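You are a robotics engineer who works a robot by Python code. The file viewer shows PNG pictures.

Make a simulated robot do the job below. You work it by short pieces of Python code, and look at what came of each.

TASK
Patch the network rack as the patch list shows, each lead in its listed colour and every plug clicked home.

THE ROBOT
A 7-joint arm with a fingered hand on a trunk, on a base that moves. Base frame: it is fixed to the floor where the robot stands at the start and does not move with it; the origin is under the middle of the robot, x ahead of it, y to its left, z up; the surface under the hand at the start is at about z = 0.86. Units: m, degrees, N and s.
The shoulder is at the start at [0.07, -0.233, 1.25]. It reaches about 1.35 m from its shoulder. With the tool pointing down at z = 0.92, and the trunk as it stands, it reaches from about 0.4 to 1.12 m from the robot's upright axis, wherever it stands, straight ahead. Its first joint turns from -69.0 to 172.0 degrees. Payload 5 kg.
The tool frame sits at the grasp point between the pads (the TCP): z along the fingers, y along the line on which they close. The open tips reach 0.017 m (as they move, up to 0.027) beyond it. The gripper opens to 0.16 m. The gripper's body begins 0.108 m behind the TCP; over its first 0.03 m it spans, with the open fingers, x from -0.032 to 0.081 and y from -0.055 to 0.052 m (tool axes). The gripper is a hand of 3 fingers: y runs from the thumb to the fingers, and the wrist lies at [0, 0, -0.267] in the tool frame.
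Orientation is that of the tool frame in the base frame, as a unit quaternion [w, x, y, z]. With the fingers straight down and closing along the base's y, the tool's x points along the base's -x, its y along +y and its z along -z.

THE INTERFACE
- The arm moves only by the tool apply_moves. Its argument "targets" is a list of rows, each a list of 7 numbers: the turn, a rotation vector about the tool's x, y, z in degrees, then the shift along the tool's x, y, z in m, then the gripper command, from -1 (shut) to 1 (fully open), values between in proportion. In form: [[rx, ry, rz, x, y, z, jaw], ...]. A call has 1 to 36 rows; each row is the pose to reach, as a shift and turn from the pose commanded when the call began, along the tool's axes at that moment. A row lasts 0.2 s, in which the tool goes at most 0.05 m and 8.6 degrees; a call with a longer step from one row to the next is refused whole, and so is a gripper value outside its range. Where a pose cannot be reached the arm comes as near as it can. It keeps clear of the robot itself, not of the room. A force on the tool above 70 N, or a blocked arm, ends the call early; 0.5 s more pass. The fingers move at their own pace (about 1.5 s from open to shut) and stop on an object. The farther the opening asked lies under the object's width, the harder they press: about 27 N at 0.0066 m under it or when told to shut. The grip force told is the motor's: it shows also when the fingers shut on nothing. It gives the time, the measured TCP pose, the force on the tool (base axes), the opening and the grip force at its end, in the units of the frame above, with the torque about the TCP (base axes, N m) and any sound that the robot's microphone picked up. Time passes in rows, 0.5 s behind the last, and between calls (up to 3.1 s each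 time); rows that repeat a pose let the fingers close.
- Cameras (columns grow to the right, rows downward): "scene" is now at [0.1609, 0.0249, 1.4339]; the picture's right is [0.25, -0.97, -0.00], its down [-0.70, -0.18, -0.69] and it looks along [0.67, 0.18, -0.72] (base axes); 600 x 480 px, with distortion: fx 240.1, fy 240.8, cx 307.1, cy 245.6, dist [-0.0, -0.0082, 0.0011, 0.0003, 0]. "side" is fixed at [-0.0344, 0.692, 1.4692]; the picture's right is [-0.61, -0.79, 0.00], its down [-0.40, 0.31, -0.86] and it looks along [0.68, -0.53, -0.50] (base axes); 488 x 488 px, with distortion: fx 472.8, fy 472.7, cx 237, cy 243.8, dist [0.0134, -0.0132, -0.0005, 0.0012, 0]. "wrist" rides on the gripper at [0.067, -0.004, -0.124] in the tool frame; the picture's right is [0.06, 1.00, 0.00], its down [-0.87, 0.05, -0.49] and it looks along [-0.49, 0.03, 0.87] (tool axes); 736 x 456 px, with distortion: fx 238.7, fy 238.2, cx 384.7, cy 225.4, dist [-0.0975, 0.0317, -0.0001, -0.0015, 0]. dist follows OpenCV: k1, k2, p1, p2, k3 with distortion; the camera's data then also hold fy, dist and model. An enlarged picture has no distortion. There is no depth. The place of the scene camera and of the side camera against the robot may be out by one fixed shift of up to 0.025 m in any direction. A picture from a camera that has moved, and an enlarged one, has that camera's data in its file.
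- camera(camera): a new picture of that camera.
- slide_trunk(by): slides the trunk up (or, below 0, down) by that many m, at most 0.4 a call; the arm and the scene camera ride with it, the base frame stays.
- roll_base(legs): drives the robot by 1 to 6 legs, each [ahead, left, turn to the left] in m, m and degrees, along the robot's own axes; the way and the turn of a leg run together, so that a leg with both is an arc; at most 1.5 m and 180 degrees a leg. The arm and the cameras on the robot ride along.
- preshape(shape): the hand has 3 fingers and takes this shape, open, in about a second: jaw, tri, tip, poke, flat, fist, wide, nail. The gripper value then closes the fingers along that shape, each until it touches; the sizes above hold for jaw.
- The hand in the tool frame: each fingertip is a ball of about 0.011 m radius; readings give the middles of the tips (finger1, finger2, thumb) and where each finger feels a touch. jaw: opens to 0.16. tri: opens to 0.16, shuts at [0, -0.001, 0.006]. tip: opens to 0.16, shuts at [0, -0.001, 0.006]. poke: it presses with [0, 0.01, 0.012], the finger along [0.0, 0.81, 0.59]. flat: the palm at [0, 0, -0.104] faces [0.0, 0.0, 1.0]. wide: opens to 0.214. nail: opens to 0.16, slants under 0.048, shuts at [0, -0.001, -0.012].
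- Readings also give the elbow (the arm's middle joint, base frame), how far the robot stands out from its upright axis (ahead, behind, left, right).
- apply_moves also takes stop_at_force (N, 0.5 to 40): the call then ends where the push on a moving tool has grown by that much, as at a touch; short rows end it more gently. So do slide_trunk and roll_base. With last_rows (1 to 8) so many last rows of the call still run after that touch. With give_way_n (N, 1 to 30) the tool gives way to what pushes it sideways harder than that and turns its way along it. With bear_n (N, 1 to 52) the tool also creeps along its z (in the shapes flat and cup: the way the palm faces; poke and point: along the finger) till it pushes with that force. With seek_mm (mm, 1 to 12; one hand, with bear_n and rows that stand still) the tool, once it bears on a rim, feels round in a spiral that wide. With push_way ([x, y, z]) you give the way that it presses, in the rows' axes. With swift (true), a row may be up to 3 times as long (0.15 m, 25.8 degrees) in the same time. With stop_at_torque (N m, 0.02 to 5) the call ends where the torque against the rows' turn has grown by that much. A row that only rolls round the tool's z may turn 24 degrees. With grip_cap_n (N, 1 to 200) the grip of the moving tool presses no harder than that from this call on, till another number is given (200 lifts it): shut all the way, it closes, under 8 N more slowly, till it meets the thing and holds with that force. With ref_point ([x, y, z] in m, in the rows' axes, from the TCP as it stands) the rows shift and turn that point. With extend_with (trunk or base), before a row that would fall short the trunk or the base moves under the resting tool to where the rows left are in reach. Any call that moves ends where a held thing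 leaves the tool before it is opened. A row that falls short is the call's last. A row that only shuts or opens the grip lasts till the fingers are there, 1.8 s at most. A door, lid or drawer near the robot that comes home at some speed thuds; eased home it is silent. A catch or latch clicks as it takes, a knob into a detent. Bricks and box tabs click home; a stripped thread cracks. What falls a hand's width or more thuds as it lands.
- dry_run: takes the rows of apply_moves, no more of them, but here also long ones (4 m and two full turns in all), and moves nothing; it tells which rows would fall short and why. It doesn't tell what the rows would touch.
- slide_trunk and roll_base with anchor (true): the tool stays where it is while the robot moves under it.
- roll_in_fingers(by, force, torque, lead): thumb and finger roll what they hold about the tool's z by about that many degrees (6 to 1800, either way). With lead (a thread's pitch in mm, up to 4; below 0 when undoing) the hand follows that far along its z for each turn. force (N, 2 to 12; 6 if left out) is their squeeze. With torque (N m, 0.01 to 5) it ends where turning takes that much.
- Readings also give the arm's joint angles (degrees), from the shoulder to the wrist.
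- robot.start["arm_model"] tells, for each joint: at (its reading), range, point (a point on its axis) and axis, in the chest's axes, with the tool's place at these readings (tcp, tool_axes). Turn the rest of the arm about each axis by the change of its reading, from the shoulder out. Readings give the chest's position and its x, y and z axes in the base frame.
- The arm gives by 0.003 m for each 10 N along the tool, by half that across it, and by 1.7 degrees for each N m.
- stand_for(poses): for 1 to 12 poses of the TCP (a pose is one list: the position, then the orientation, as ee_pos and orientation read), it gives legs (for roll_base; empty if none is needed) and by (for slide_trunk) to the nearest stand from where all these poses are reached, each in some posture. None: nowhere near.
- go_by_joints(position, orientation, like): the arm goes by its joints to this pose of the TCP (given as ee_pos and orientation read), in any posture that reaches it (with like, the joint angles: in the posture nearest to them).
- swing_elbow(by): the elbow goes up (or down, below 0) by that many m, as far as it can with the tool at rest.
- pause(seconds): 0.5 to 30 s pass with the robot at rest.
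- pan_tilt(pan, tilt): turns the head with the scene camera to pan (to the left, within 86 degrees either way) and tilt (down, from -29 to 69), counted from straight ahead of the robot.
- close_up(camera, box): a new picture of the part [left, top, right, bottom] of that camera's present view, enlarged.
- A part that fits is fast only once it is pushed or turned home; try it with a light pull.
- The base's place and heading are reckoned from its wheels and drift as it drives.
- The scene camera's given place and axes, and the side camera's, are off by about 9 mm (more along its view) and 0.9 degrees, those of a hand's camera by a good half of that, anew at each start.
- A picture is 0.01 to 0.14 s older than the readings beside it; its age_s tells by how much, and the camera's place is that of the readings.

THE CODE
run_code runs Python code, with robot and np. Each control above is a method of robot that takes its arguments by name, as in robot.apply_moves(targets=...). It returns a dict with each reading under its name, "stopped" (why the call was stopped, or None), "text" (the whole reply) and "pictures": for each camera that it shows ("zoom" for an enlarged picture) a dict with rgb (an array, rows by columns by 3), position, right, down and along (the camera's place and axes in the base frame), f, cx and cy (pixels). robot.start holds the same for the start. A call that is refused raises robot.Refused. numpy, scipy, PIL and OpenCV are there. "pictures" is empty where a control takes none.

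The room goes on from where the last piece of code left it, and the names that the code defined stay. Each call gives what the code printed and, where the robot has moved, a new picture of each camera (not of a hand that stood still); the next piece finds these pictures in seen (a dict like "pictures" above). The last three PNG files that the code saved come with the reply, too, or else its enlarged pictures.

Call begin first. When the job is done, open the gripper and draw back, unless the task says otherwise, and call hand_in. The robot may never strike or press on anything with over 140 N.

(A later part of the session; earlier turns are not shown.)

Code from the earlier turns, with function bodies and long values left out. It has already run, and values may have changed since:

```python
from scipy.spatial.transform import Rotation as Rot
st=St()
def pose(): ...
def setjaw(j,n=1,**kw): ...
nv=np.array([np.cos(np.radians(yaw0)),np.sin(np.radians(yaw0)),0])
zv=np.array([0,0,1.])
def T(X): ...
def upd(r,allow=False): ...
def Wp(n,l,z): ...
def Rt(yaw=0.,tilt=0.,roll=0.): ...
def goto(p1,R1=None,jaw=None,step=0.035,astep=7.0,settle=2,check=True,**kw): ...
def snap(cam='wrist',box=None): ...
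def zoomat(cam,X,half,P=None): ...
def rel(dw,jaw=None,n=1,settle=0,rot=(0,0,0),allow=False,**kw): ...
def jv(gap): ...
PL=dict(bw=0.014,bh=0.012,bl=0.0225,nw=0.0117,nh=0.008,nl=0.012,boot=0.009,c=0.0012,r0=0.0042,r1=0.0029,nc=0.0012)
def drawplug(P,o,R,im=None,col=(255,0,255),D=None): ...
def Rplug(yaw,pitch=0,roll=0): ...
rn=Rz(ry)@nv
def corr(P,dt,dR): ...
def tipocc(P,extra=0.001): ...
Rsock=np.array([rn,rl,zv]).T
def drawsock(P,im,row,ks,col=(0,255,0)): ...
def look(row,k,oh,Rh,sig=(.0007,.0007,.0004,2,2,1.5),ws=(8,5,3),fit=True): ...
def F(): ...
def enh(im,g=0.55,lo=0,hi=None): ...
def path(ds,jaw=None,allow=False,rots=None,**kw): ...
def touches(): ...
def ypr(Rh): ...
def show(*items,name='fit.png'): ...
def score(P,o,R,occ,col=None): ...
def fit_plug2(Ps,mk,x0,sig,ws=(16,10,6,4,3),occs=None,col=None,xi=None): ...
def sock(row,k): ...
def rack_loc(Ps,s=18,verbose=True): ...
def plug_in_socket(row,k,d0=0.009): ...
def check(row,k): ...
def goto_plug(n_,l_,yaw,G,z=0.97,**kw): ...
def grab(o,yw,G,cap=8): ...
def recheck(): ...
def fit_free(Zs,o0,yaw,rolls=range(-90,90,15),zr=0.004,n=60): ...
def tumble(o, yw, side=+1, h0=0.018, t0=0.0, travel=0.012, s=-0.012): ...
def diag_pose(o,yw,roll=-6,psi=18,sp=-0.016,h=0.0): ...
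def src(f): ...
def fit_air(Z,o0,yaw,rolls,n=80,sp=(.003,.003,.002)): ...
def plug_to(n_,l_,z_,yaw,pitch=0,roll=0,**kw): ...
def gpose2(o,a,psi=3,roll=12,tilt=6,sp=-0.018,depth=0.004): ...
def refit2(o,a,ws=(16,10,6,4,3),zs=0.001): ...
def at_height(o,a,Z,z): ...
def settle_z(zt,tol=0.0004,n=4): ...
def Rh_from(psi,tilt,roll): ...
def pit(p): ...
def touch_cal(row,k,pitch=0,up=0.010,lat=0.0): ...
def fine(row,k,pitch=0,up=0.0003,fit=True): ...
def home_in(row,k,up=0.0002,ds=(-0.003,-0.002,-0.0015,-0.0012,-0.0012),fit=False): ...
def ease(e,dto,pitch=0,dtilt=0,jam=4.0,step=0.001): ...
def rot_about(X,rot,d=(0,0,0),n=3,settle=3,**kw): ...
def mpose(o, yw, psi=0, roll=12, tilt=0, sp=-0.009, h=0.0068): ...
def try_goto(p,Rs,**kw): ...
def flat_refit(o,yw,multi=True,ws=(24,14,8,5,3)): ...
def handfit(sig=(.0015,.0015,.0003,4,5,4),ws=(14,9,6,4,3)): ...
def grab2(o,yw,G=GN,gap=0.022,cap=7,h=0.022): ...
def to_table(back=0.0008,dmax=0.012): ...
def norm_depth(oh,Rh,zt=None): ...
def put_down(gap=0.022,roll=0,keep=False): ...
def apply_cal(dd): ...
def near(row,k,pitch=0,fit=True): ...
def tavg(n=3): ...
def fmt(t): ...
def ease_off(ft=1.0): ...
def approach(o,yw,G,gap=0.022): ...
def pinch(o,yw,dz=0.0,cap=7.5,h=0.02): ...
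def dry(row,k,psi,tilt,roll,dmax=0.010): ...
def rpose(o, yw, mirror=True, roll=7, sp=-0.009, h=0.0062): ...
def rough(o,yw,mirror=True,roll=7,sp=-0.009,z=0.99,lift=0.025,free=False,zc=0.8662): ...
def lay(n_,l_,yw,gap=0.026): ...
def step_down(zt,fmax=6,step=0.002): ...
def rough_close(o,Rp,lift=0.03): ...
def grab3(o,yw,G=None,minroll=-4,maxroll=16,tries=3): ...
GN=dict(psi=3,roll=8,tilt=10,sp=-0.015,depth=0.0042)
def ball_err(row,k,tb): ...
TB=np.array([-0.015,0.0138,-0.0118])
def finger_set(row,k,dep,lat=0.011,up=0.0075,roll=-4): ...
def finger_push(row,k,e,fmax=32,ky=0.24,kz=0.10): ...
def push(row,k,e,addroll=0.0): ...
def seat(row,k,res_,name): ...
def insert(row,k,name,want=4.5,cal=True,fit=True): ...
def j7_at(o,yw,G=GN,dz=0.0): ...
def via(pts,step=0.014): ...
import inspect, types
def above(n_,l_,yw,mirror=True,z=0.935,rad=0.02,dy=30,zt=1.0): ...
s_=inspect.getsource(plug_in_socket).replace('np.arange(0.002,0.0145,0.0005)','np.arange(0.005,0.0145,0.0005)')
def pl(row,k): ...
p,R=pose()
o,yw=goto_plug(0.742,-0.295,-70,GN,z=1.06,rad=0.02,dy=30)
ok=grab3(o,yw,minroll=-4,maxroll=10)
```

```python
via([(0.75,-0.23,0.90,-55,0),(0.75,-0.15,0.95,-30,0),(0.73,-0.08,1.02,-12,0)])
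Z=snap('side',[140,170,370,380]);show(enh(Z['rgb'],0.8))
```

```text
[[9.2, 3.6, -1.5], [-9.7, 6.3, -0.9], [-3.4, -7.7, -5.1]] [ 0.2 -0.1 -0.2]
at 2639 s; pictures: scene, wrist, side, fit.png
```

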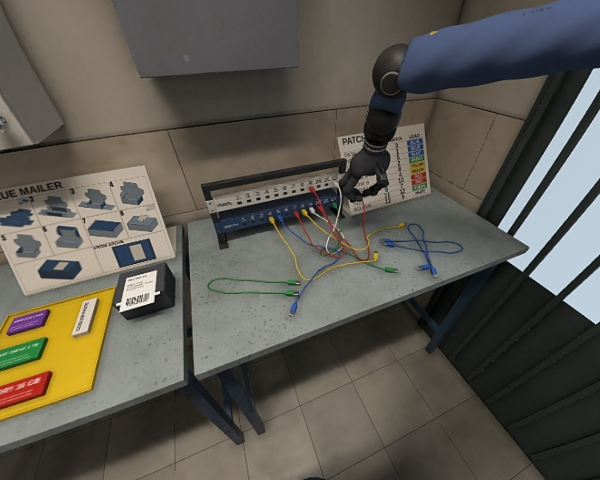

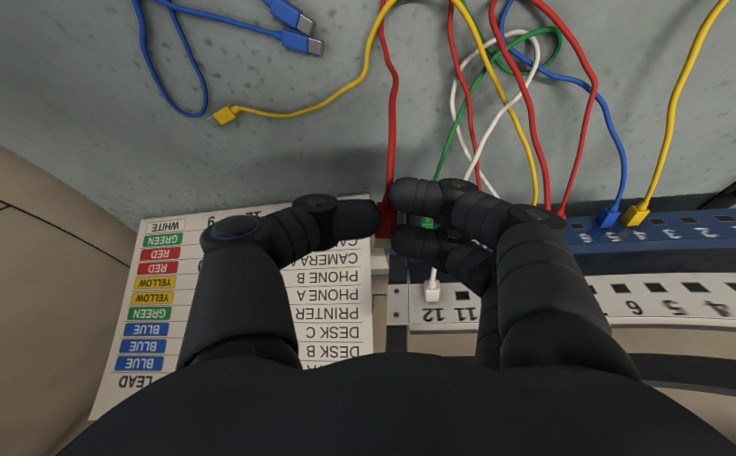

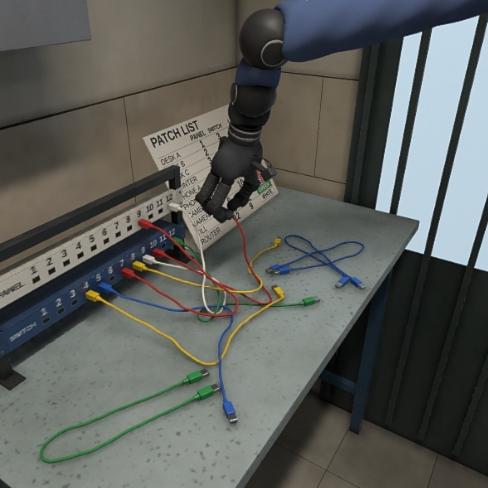

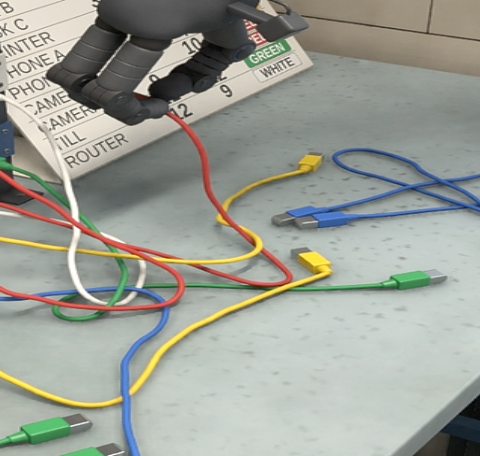

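```python
via([(0.715,0.0,1.045,0,0),(0.725,0.076,1.045,0,0),(0.776,pl('P',8)[1],1.030,0,0)])
insert('P',8,'red R2',want=4.5)
```

```text
[[9.0, 3.1, -2.5], [-10.9, 6.6, -0.9], [-3.5, -7.2, -5.2]] [-0.1  0.1 -0.4]
in hand d mm [-0.1  0.   0.1] ypr [-1.3 -0.2 -3.5] rms 0.48 score 93 sd [0.2 0.  0.3 0.1 0.3 0.6]
oh [-20.4  -0.4   3.3] psi,tilt,roll [ 1.3 16.9 -1.6] 7.2 [[-29.9, 2.6, -3.0], [-10.5, 6.6, 1.4], [-18.4, -7.5, 3.0]]
a0 0.2
e [-1.4 -0.4  0.6] [-0.2  0.2 -1.4] [[9.8, 3.0, -1.9], [-12.4, 6.2, -1.5], [-2.6, -6.8, -5.5]]
-0.2:[0.3, -0.0, -0.3] 0.8:[-0.2, -0.2, -0.2] 1.9:[-0.1, -0.3, -0.2] 2.9:[-0.7, 0.2, 0.2] 3.8:[-1.4, -0.3, -0.8] 4.6:[-2.9, -1.0, 1.1] 4.4:[-9.5, -1.7, 0.5] [[9.3, 2.0, -2.2], [-11.3, 5.6, -2.5], [-3.2, -8.2, -5.3]] 16.6
rack n=8 dt [-1.2  0.2  0.7] rms 0.08 | tip-socket (in,left,up) mm [2.92 0.13 0.11] ypr [-0.6  0.  -8.6]
Traceback (most recent call last):
  File "code193", line 2, in <module>
    insert('P',8,'red R2',want=4.5)
    ~~~~~~^^^^^^^^^^^^^^^^^^^^^^^^^
  File "code167", line 43, in insert
    seat(row,k,res_,name)
    ~~~~^^^^^^^^^^^^^^^^^
  File "code167", line 17, in seat
    if e[0]<0.0058: show(enh(im[:,:736],0.7));raise Halt('not deep enough')
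                                              ^^^^^^^^^^^^^^^^^^^^^^^^^^^^^
Halt: not deep enough
at 2679 s; pictures: scene, wrist, side, fit.png
```

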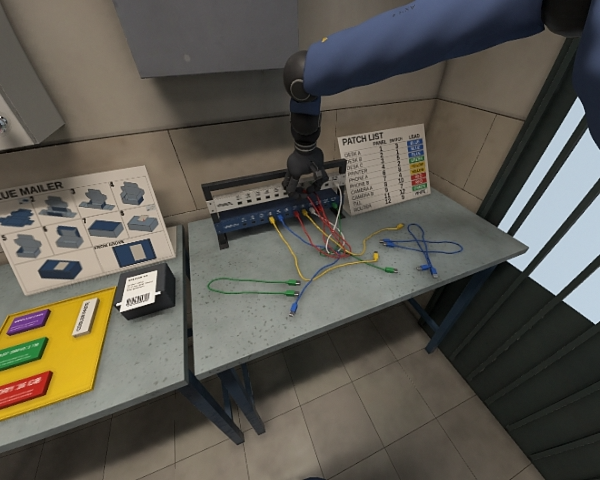

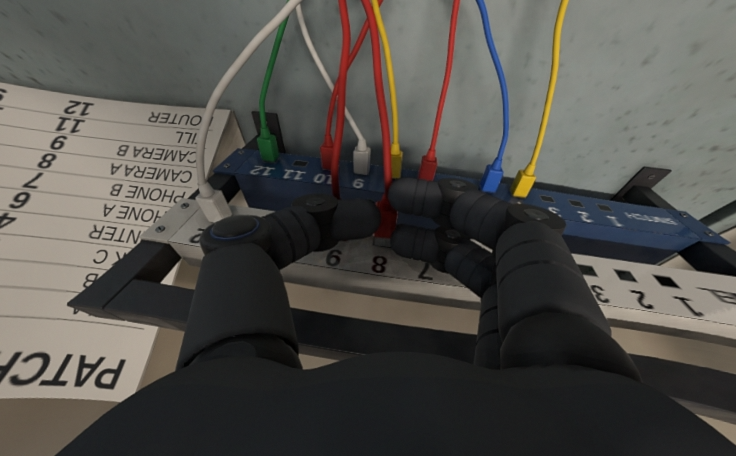

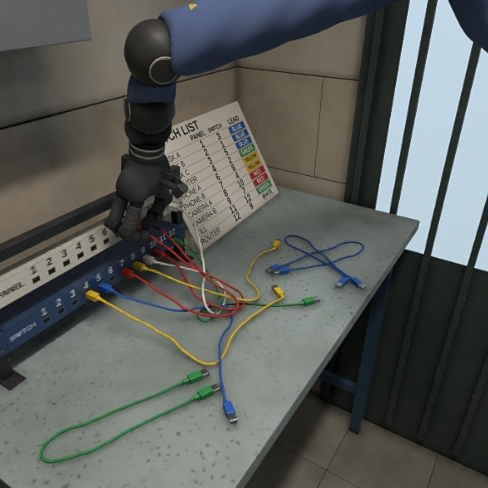

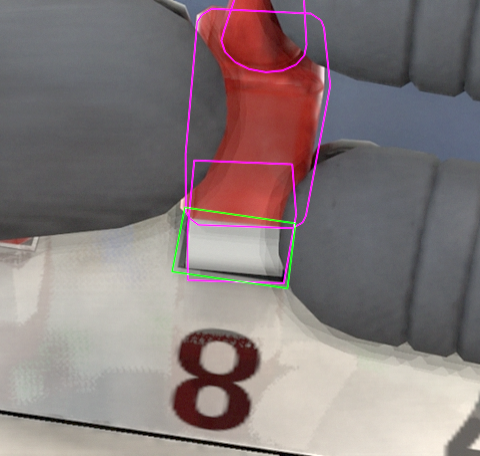

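```python
p,R=pose();print(F())
rot_about(p+R@(st.oh-0.012*st.Rh[:,0]),rn*4.0,Rsock@[-0.0008,0,0],n=3,settle=3,grip_cap_n=8);upd(robot.pause(seconds=0.6));print(F(),fmt(touches()))
st.oh,st.Rh,e,a,im=look(row:='P',8,st.oh,st.Rh,sig=(.0007,.0007,.0002,2,2,3),ws=(8,5,3),fit=True);show(enh(im[:,:736],0.7));print(ypr(st.Rh))
```

```text
[-9.5 -1.7  0.5]
[-2.  -0.3 -1.4] [[9.5, 1.3, -1.8], [-11.9, 5.9, -0.7], [-2.0, -8.4, -5.1]]
rack n=8 dt [-0.7  1.4 -0.4] rms 0.06 | in hand d mm [ 0.2 -0.3  0. ] ypr [ 0.4 -2.   2.3] rms 0.61 score 64 sd [0.1 0.  0.2 0.2 0.3 0.9]
tip-socket (in,left,up) mm [ 3.56  0.12 -0.57] ypr [-0.4 -1.8 -2.6]
[ 1.4 18.5 -0.6]
at 2681 s; pictures: scene, wrist, side, fit.png
```

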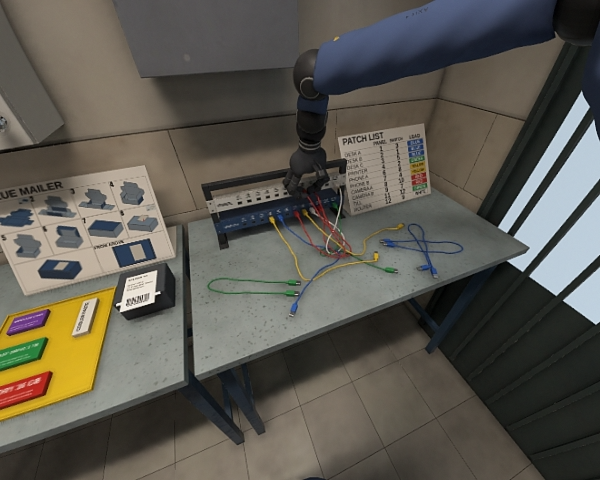

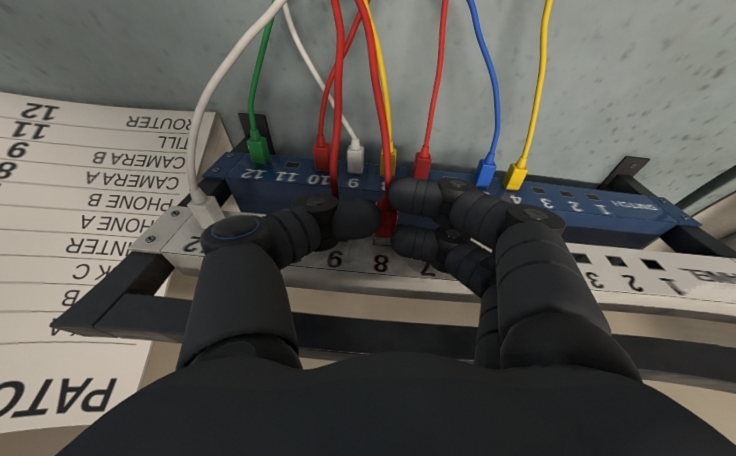

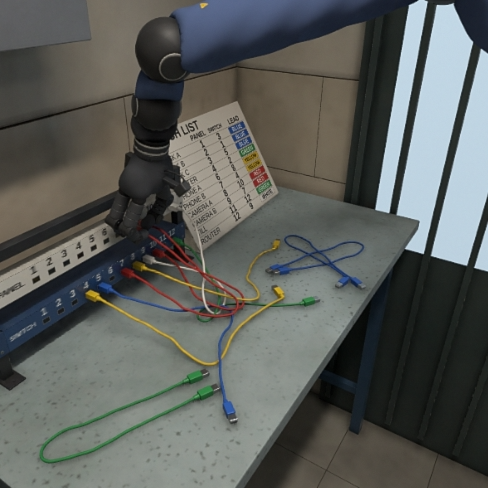

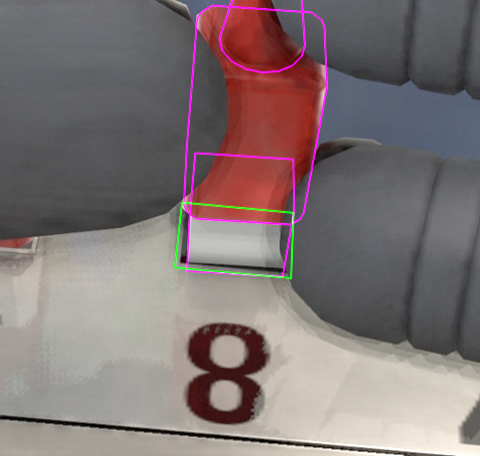

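```python
def push2(row,k,e,dto=8.5,fmax=8.5,cap=None):
    log=[];f=F();d=e[0]*1000-0.2*f[0];cum=0;d0=d;sn=False
    for i in range(10):
        kw=dict(grip_cap_n=cap) if (cap and i==0) else {}
        r=rel(Rsock@[0.001,np.clip(f[1]*0.00012,-.0003,.0003),np.clip(f[2]*0.00012,-.0003,.0003)],n=2,settle=2,**kw);cum+=1.0;f=F();d=d0+cum+0.2*f[0];t=touches();log.append('%.1f:%s'%(d,f.tolist()))
        if 'snap' in r['text']: sn=True;break
        if f[0]<-fmax or d>dto or t[1] is None or t[2] is None or t[2][1]>-0.0052 or t[1][1]>0.0095: break
    print(' '.join(log),fmt(touches()));_,_,e,a,im=look(row,k,st.oh,st.Rh,fit=False);st.im2=enh(im[:,:736],0.7);show(st.im2);return e
e=push2('P',8,e)
```

```text
4.3:[-3.4, 0.9, -1.0] 5.0:[-4.8, -0.1, 0.3] 5.9:[-5.5, -0.5, 0.6] 6.9:[-5.5, 0.2, -0.6] 7.2:[-9.0, 0.5, 0.7] [[9.8, 1.3, -1.5], [-12.5, 6.3, -1.3], [-2.9, -9.9, -4.9]]
rack n=9 dt [-1.4  1.5 -1.3] rms 0.08 | tip-socket (in,left,up) mm [ 7.07 -0.18 -0.61] ypr [-0.4 -1.9 -2.6]
at 2686 s; pictures: scene, wrist, side, fit.png
```

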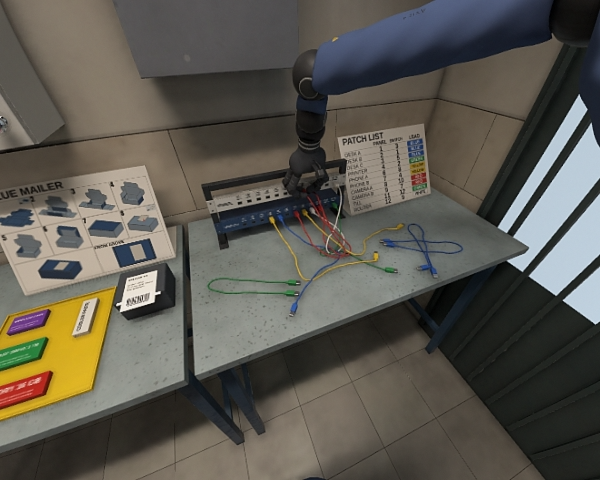

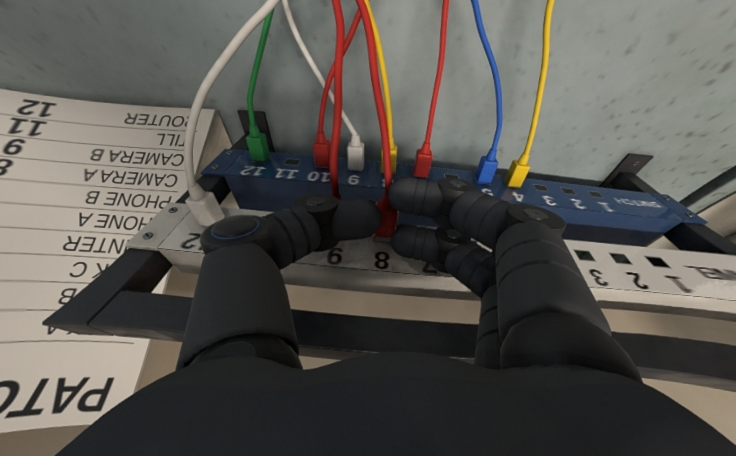

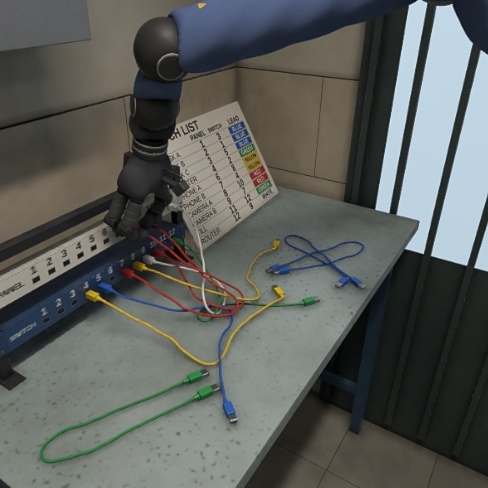

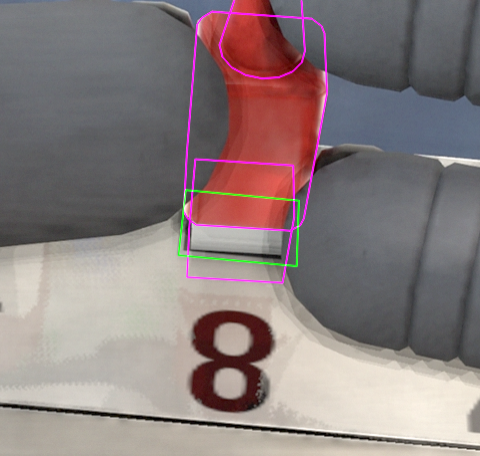

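```python
seat('P',8,'part','red R2')
```

```text
rack n=9 dt [-1.4  1.5 -1.3] rms 0.08 | tip-socket (in,left,up) mm [ 7.07 -0.18 -0.61] ypr [-0.4 -1.9 -2.6]
rack n=7 dt [-1.9 -0.   0. ] rms 0.07 | depth 6.2 [-0.0729 -0.1062] [ 1.7 -1.  -0.5] rms 0.79
ball at [-41.8  10.3   7.8] [-0.2 -0.1  0.2] [None, None, None]
-40.8:[-0.2, 0.1, -0.2] -39.7:[-0.3, 0.4, 0.2] -38.7:[-0.7, 0.6, 0.5] -38.1:[-2.2, 0.8, 0.5] -37.1:[-2.7, 1.2, 0.9] -36.2:[-3.5, 1.1, 1.4] -35.0:[-2.9, 1.4, 1.0] -33.7:[-2.2, 1.2, 0.6] -32.6:[-2.3, 1.6, 0.7] -31.5:[-2.5, 1.2, 1.3] -30.2:[-1.8, 1.6, 0.8] -29.5:[-3.0, 1.5, 1.4] -28.6:[-3.6, 1.3, 2.8] -27.4:[-3.2, 0.6, 3.5] -25.9:[-2.0, 1.4, 2.2]
snapped False [None, [-15.6, 6.1, -6.5], [-3.1, -28.8, -5.2]]
rack n=5 dt [-1.   0.5 -0.9] rms 0.02 | depth 12.7 [-0.4633  0.0112] [-0.3  1.1 -0.1] rms 0.46
Traceback (most recent call last):
  File "code196", line 1, in <module>
    seat('P',8,'part','red R2')
    ~~~~^^^^^^^^^^^^^^^^^^^^^^^
  File "code167", line 25, in seat
    if dep<0.005 or dep>0.0118: raise Halt('odd depth %.4f'%dep)
                                ^^^^^^^^^^^^^^^^^^^^^^^^^^^^^^^^
Halt: odd depth 0.0127
at 2717 s; pictures: scene, wrist, side, fit.png
```

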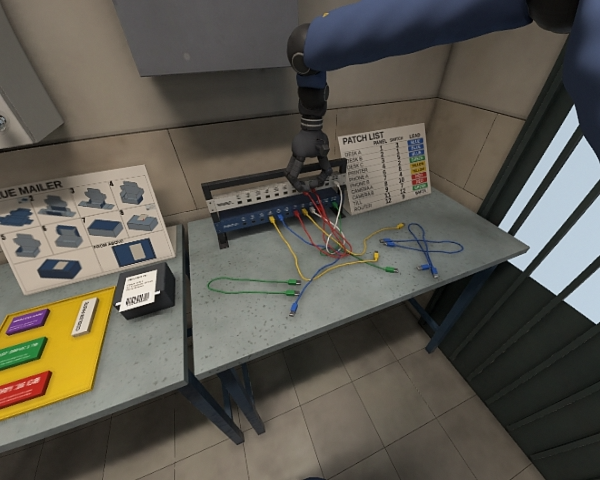

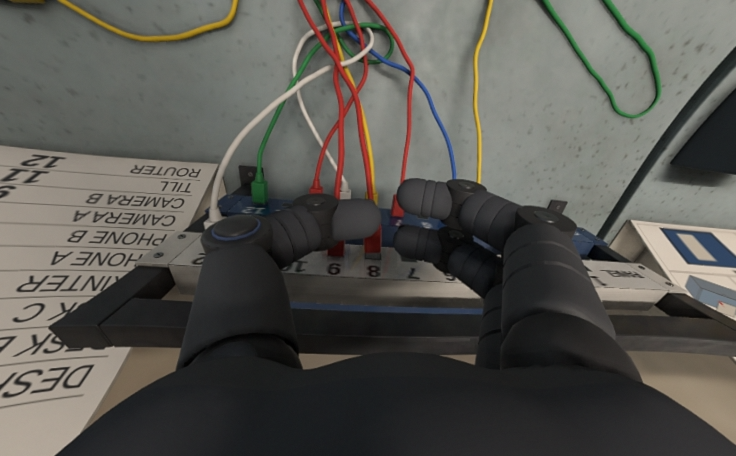

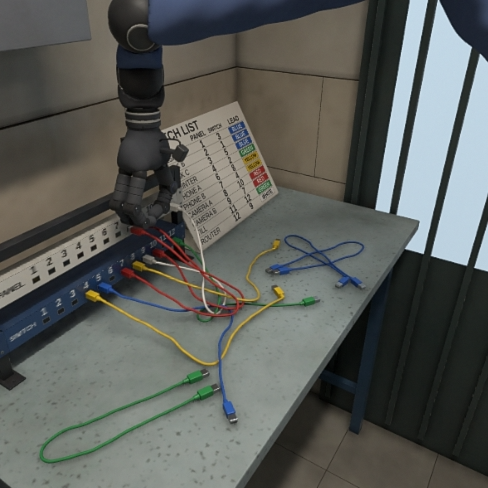

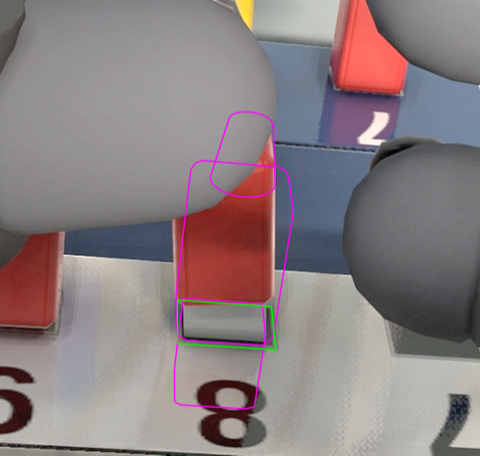

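```python
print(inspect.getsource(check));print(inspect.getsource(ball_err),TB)
im=check('P',8);show(st.im3,im)
```

```text
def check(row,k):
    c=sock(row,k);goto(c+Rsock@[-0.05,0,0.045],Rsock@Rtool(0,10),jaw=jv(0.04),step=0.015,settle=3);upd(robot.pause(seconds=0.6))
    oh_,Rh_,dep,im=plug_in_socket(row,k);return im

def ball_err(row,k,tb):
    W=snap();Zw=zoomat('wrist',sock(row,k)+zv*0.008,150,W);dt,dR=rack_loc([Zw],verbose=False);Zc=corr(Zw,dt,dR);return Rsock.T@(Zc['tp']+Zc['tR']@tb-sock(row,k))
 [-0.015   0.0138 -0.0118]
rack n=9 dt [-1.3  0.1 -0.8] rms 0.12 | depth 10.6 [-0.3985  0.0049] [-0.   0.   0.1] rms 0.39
at 2719 s; pictures: scene, wrist, side, fit.png
```

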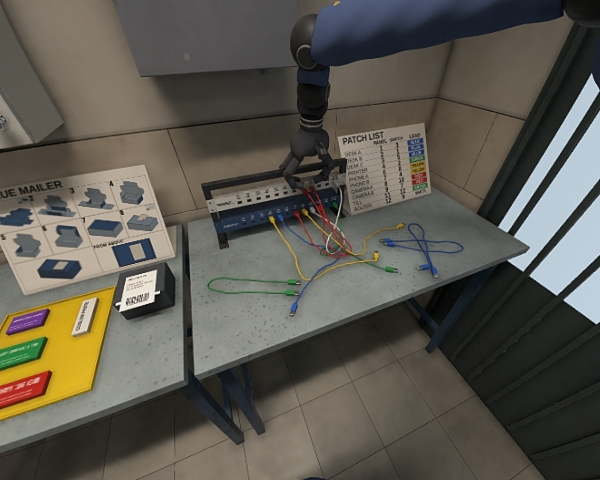

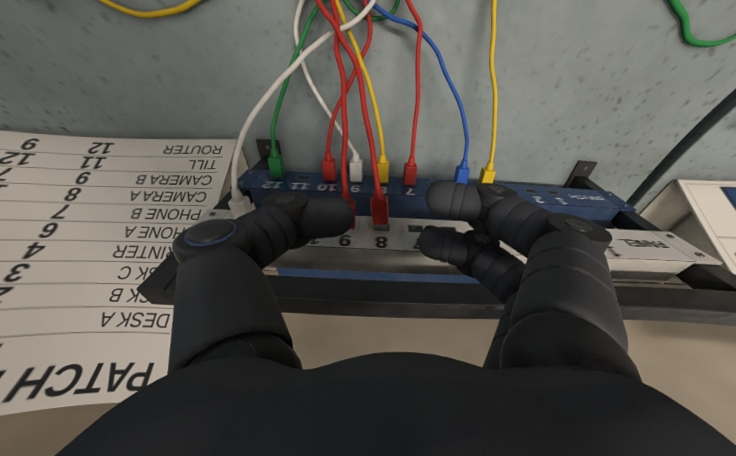

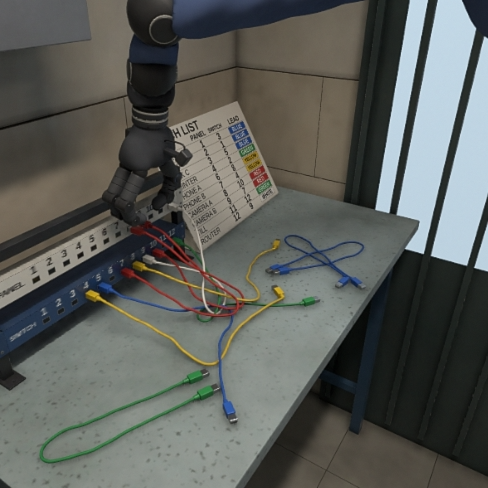

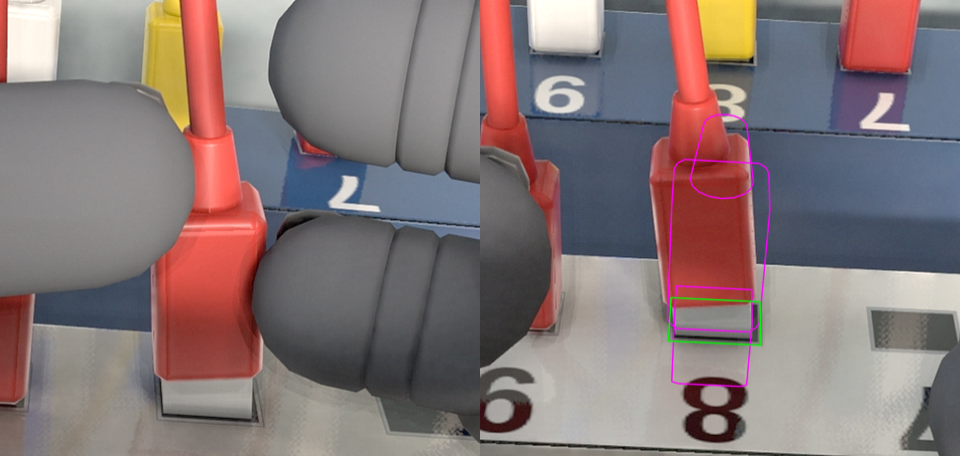

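```python
def plug_in_socket(row,k,d0=0.009):
    W=snap();Z=zoomat('wrist',sock(row,k)-rn*0.015,62,W);Zw=zoomat('wrist',sock(row,k)+zv*0.008,150,W);dt,dR=rack_loc([Zw]);Zc=corr(Z,dt,dR)
    def mk(x,vi):
        R=Rsock@Rot.from_euler('ZYX',[x[3],-x[4],x[5]],degrees=True).as_matrix();return sock(row,k)+Rsock@[0,x[1],x[2]]+R[:,0]*(x[0]-PL['nl']),R,None
    occ=tipocc(Zc,0.0003);cs=[np.array([d,0,0,y,pt,0]) for d in np.arange(0.004,0.0141,0.001) for y in(-6,-3,0,3,6,9) for pt in(0,4)];sc=[score(Zc,*mk(c,0)[:2],occ) for c in cs];best=None
    for j in np.argsort(sc)[-4:]:
        x,rms,sd=fit_plug2([Zc],mk,cs[j],[.003,.0003,.0002,2,1.5,1],(6,4,3),[occ]);s=score(Zc,*mk(x,0)[:2],occ)
        if best is None or s>best[0]: best=(s,x,rms)
    s,x,rms=best;o,R,_=mk(x,0)
    print('depth %.1f'%(x[0]*1000),(x[1:3]*1000).round(1),x[3:].round(1),'rms %.2f sc %.0f'%(rms,s));st.tail=Rsock.T@(o-R[:,0]*0.024-sock(row,k))
    return Zc['tR'].T@(o-Zc['tp']),Zc['tR'].T@R,x[0],drawsock(Zc,drawplug(Zc,o,R,enh(Z['rgb'],0.7)),row,[k])
oh_,Rh_,dep,im=plug_in_socket('P',8);print(st.tail*1000);show(im)
```

```text
rack n=9 dt [-1.3  0.1 -0.8] rms 0.12 | depth 5.9 [-0.2  0.1] [ 6.7 -0.6  1.2] rms 0.65 sc 142
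[-30.8805  -3.8451   0.3873]
at 2719 s; pictures: fit.png
```

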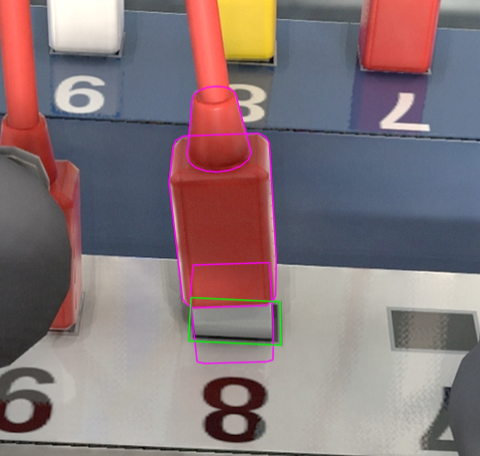

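```python
e=finger_set('P',8,0.0062,lat=0.0064,up=0.0066);ima=st.im3
ok=finger_push('P',8,e,fmax=24,ky=0.12)
im=check('P',8);show(ima,st.im3,im);print(ok)
```

```text
ball at [-42.8   6.3   7.3] [ 0.  -0.   0.2] [None, None, None]
-41.7:[-0.1, 0.2, -0.3] -40.5:[0.4, -0.4, 0.2] -39.6:[-0.4, 0.4, 0.1] -39.1:[-2.3, 0.2, 1.2] -38.4:[-3.7, 0.1, 1.5] -37.6:[-4.5, 0.4, 0.6] -38.4:[-10.8, 1.1, 1.2] -38.6:[-15.3, 2.5, 2.4] -38.1:[-17.4, 3.0, 1.6] -38.0:[-20.6, 4.2, 1.1] -37.6:[-22.9, 3.8, 1.5] -36.2:[-22.0, 3.8, 3.3] -35.9:[-24.7, 4.8, 2.4]
snapped False [None, [-20.5, 8.5, -2.6], None]
rack n=9 dt [-0.6 -0.7 -0.3] rms 0.12 | depth 8.9 [-0.4 -0.1] [5.1 4.9 0.9] rms 0.77 sc 144
False
at 2747 s; pictures: scene, wrist, side, fit.png
```

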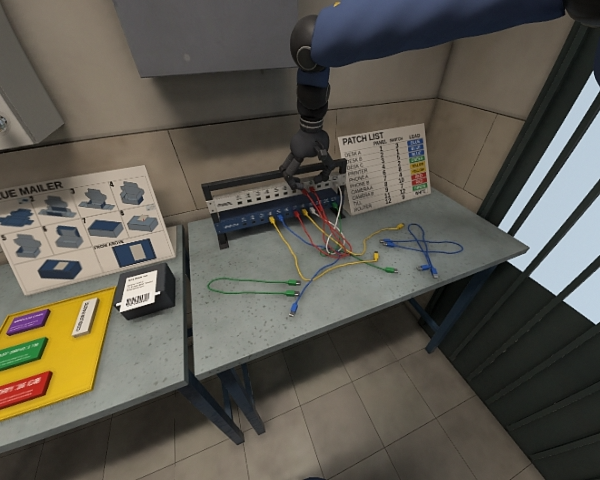

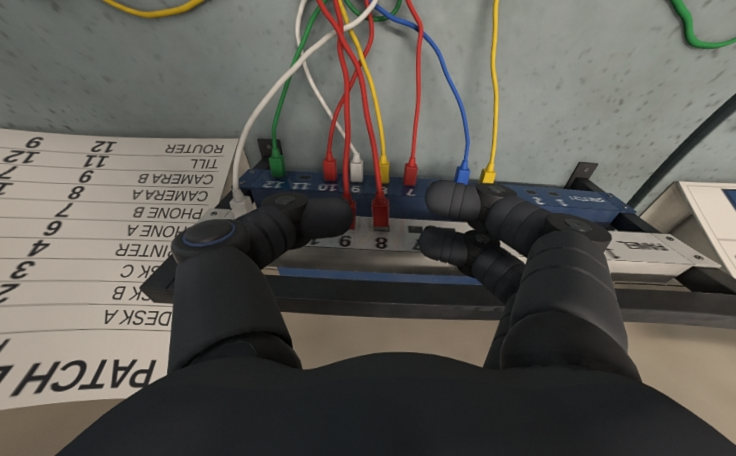

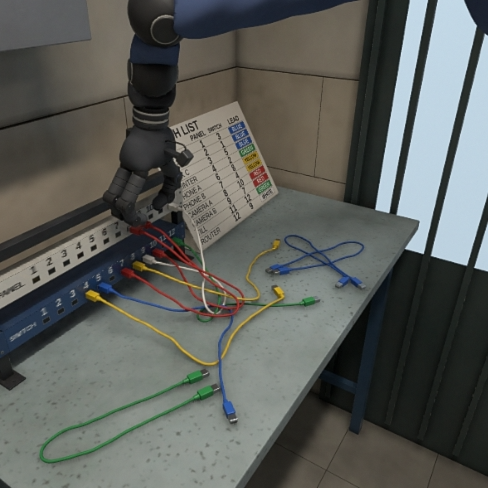

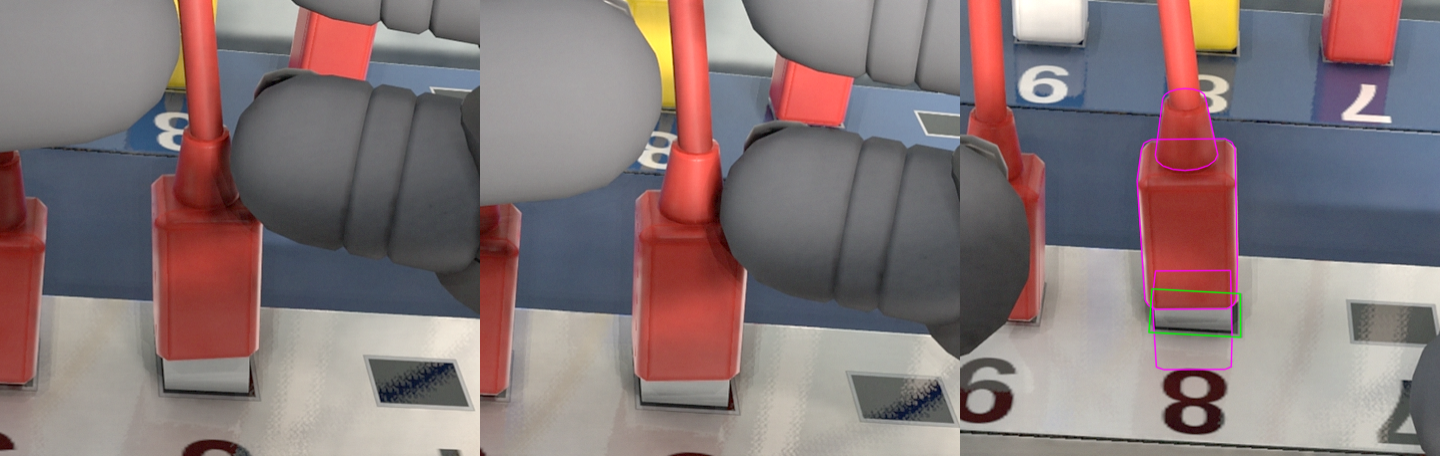

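```python
def regrip(row,k,sp=-0.0205,roll=7,tilt=10,gap=0.017,dz=0.0005):
    oh_,Rh_,dep,im=plug_in_socket(row,k);tl=st.tail.copy();c=np.array([-0.0076,-0.0011,-0.002])
    p,R=pose();Rw=R@Rh_;ax=Rsock.T@Rw[:,0];X=tl+ax*(0.024+sp)+[0,-0.0003,dz]
    R=Rsock@Rplug(0).T@Rt(4,tilt,roll)
    goto(sock(row,k)+Rsock@(X+[-0.006,0,0.016])-R@c,R,jaw=jv(gap),step=0.008,astep=4,settle=3,stop_at_force=4,grip_cap_n=5);upd(robot.pause(seconds=0.6))
    for off in([-0.004,0,0.009],[-0.002,0,0.004],[0,0,0],[0,0,0],[0,0,0]):
        e=ball_err(row,k,c);d=X+off-e
        if not any(off) and abs(d).max()<0.0008: break
        rel(Rsock@d*0.9,n=4,settle=3,stop_at_force=3);upd(robot.pause(seconds=0.5));f=F();print((e*1000).round(1),f,fmt(touches()))
        if np.linalg.norm(f)>3: break
    print('want',(X*1000).round(1),'at',(ball_err(row,k,c)*1000).round(1))
    oh_,Rh_,dep,im=plug_in_socket(row,k);st.oh,st.Rh=oh_,Rh_;show(im)
regrip('P',8)
```

```text
rack n=9 dt [-0.6 -0.7 -0.3] rms 0.12 | depth 8.9 [-0.4 -0.1] [5.1 5.  0.9] rms 0.76 sc 144
[-30.5  -3.5  14.2] [ 0.2 -0.1 -0.2] [None, None, None]
[-29.6  -3.    7.5] [ 0.   0.1 -0.2] [None, None, None]
[-26.3  -2.8   3.8] [-0.1  0.8  0.4] [None, None, [-7.1, -21.7, -3.2]]
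[-25.1  -4.1  -0.3] [-0.7 -0.2  0. ] [None, None, [-5.6, -25.4, -5.2]]
[-23.8  -2.   -1.7] [ 0.2 -0.2 -0.2] [None, None, None]
want [-24.4  -2.9  -1.7] at [-25.1  -2.   -1.6]
rack n=9 dt [-1.3  0.2 -0.1] rms 0.08 | depth 9.0 [ 0.  -0.4] [ 5.6  3.8 -0.9] rms 0.74 sc 162
at 2761 s; pictures: scene, wrist, side, fit.png
```

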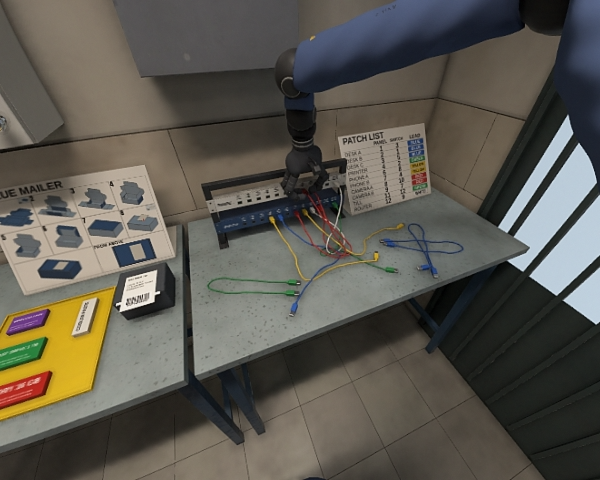

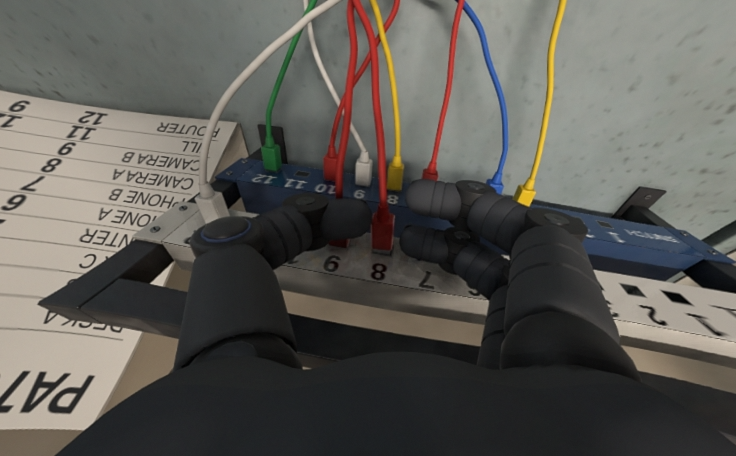

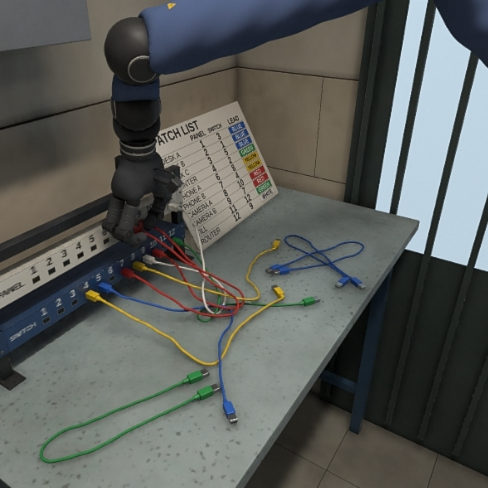

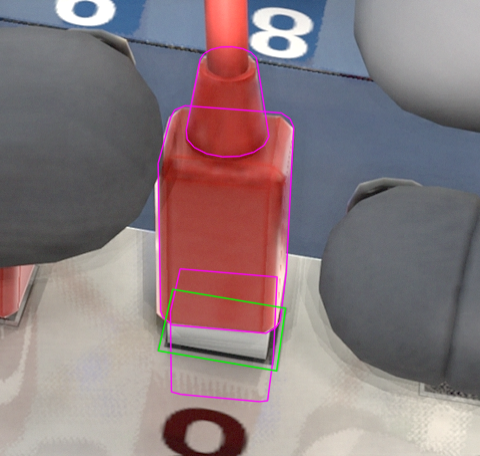

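```python
setjaw(-1,n=1,grip_cap_n=5);upd(robot.pause(seconds=1.5));print(F(),fmt(touches()))
oh_,Rh_,dep,im0=plug_in_socket('P',8);print(st.tail*1000)
rel(Rsock@[-0.0003,np.clip(-st.tail[1]*0.8,-.002,.002),np.clip(-st.tail[2]*0.8,-.002,.002)],n=4,settle=3);upd(robot.pause(seconds=0.5));print(F(),fmt(touches()))
oh_,Rh_,dep,im=plug_in_socket('P',8);print(st.tail*1000);show(im0,im)
```

```text
[-0.5  0.4  1.2] [None, [-16.3, 5.1, -5.8], [-5.3, -9.7, -5.5]]
rack n=8 dt [-1.3  0.2 -0.1] rms 0.09 | depth 8.6 [ 0.3 -0.1] [ 4.9  4.1 -0.3] rms 0.65 sc 82
[-28.218   -2.1846  -2.2034]
[-2.8 -1.2  0.1] [None, [-13.6, 5.0, -6.4], [-4.5, -9.0, -4.3]]
rack n=8 dt [-0.6  0.  -0.4] rms 0.08 | depth 7.7 [ 0.1 -0.2] [ 1.5 -1.6 -0.3] rms 0.80 sc 85
[-29.3061  -0.7102   0.6486]
at 2765 s; pictures: scene, wrist, side, fit.png
```

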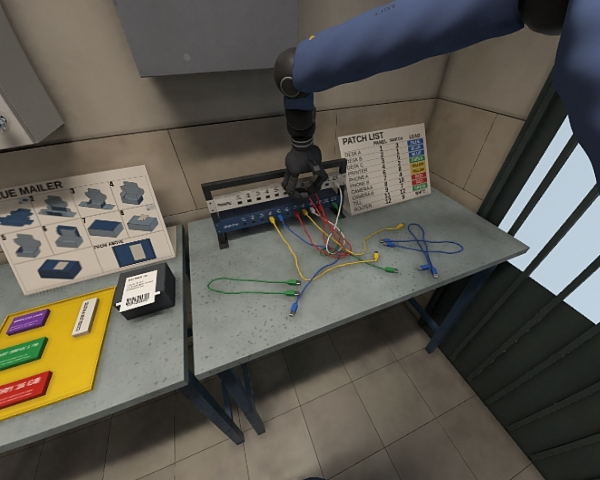

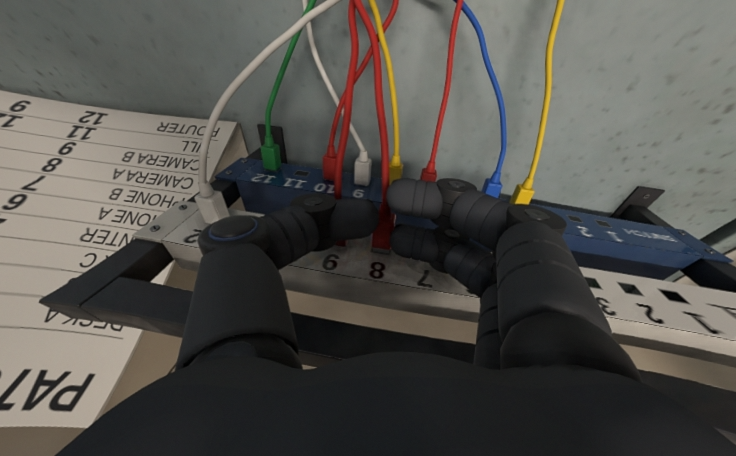

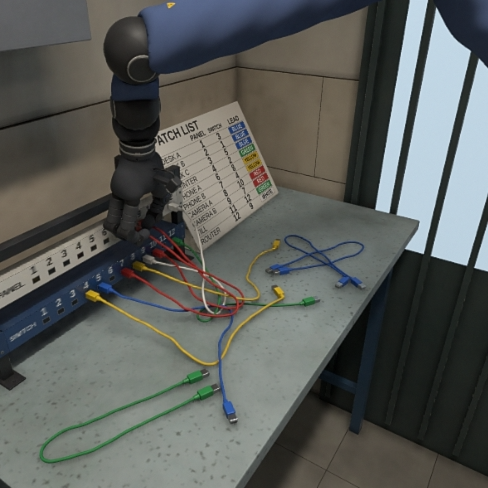

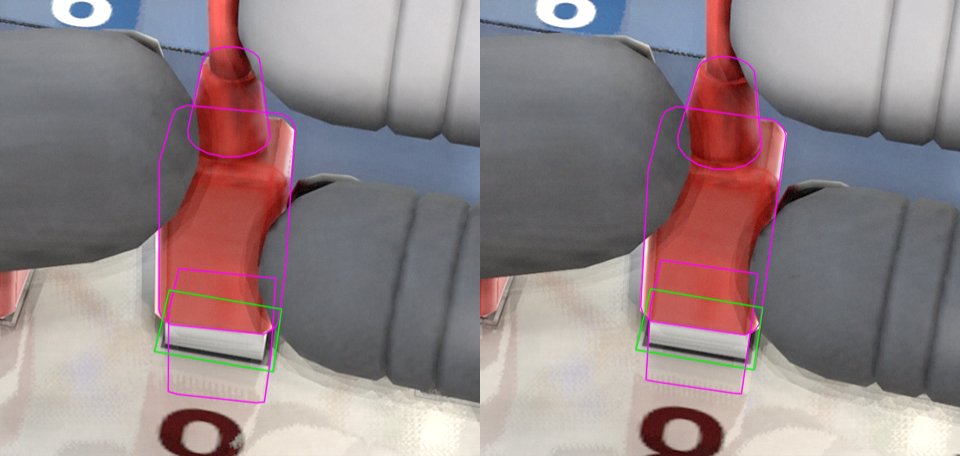

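```python
st.oh,st.Rh=oh_,Rh_
log=[];f=F();sn=False
for i in range(10):
    kw=dict(grip_cap_n=12) if i==0 else {}
    r=rel(Rsock@[0.001,np.clip((f[1]+0.08*-f[0])*0.0001,-.0003,.0003),np.clip(f[2]*0.0001,-.0003,.0003)],n=2,settle=2,**kw);f=F();t=touches();log.append(str(f.tolist()))
    if 'snap' in r['text']: sn=True;break
    if f[0]<-14 or t[1] is None or t[2] is None: break
print(' '.join(log),fmt(touches()),sn)
oh_,Rh_,dep,im=plug_in_socket('P',8);print(st.tail*1000);show(im)
```

```text
[-5.3, -0.8, 0.3] [-7.5, 0.6, 0.5] [-8.4, -1.0, 1.5] [-8.9, -0.9, 2.9] [-8.2, 0.1, 2.1] [-7.2, 1.0, 1.7] [-7.0, 1.4, 1.8] [-7.3, -0.1, 3.5] [-7.6, 0.1, 3.7] [-6.9, -0.8, 2.4] [None, [-8.5, 5.4, -0.8], [-2.9, -8.9, -2.9]] False
rack n=6 dt [-1.5 -1.1 -0.5] rms 0.10 | depth 11.9 [0. 0.] [-0.8  2.9 -0.5] rms 0.58 sc 48
[-25.0552   0.3518  -1.2517]
at 2774 s; pictures: scene, wrist, side, fit.png
```

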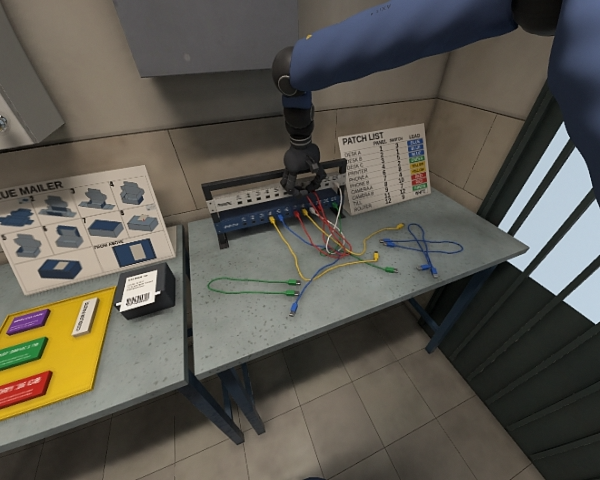

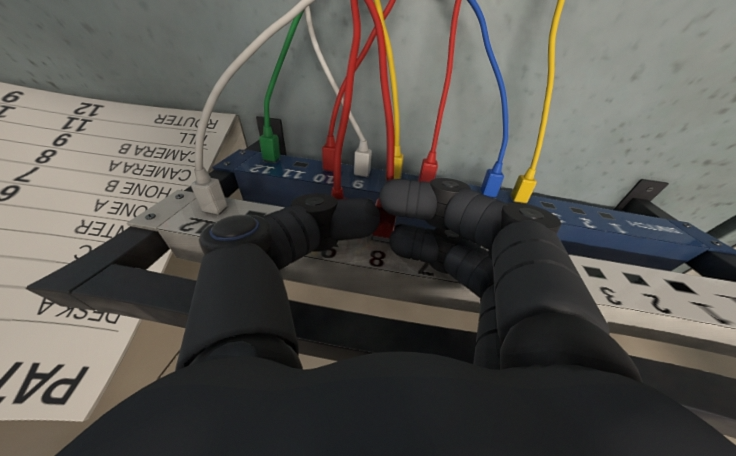

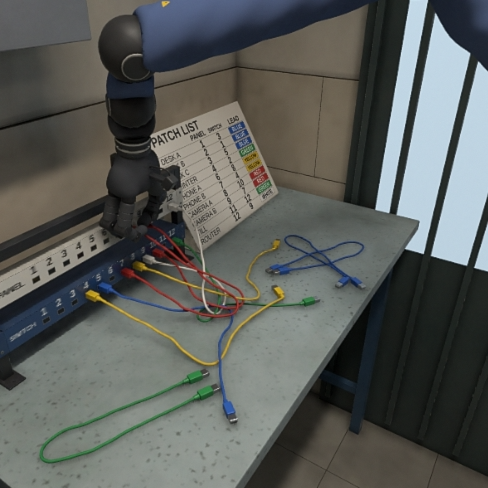

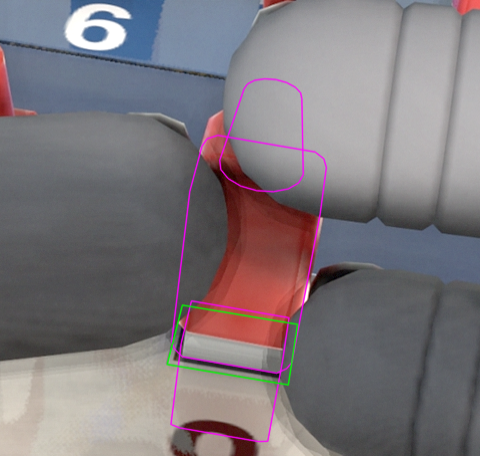

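```python
setjaw(jv(0.013),n=2,grip_cap_n=5);upd(robot.pause(seconds=0.6));print(F(),fmt(touches()))
path([Rsock@[-0.002*i,0,0.0014*i] for i in(1,2,3,4,5,6,7,8,9,9)]);upd(robot.pause(seconds=0.6))
im=check('P',8);print(st.tail*1000);show(im)
```

```text
[0.1 0.1 0.1] [None, None, None]
rack n=9 dt [-0.6 -0.5 -0.8] rms 0.12 | depth 8.8 [-0.1 -0.1] [-1.4  3.9  0.1] rms 0.74 sc 141
[-28.1218   0.6133  -2.0023]
at 2783 s; pictures: scene, wrist, side, fit.png
```

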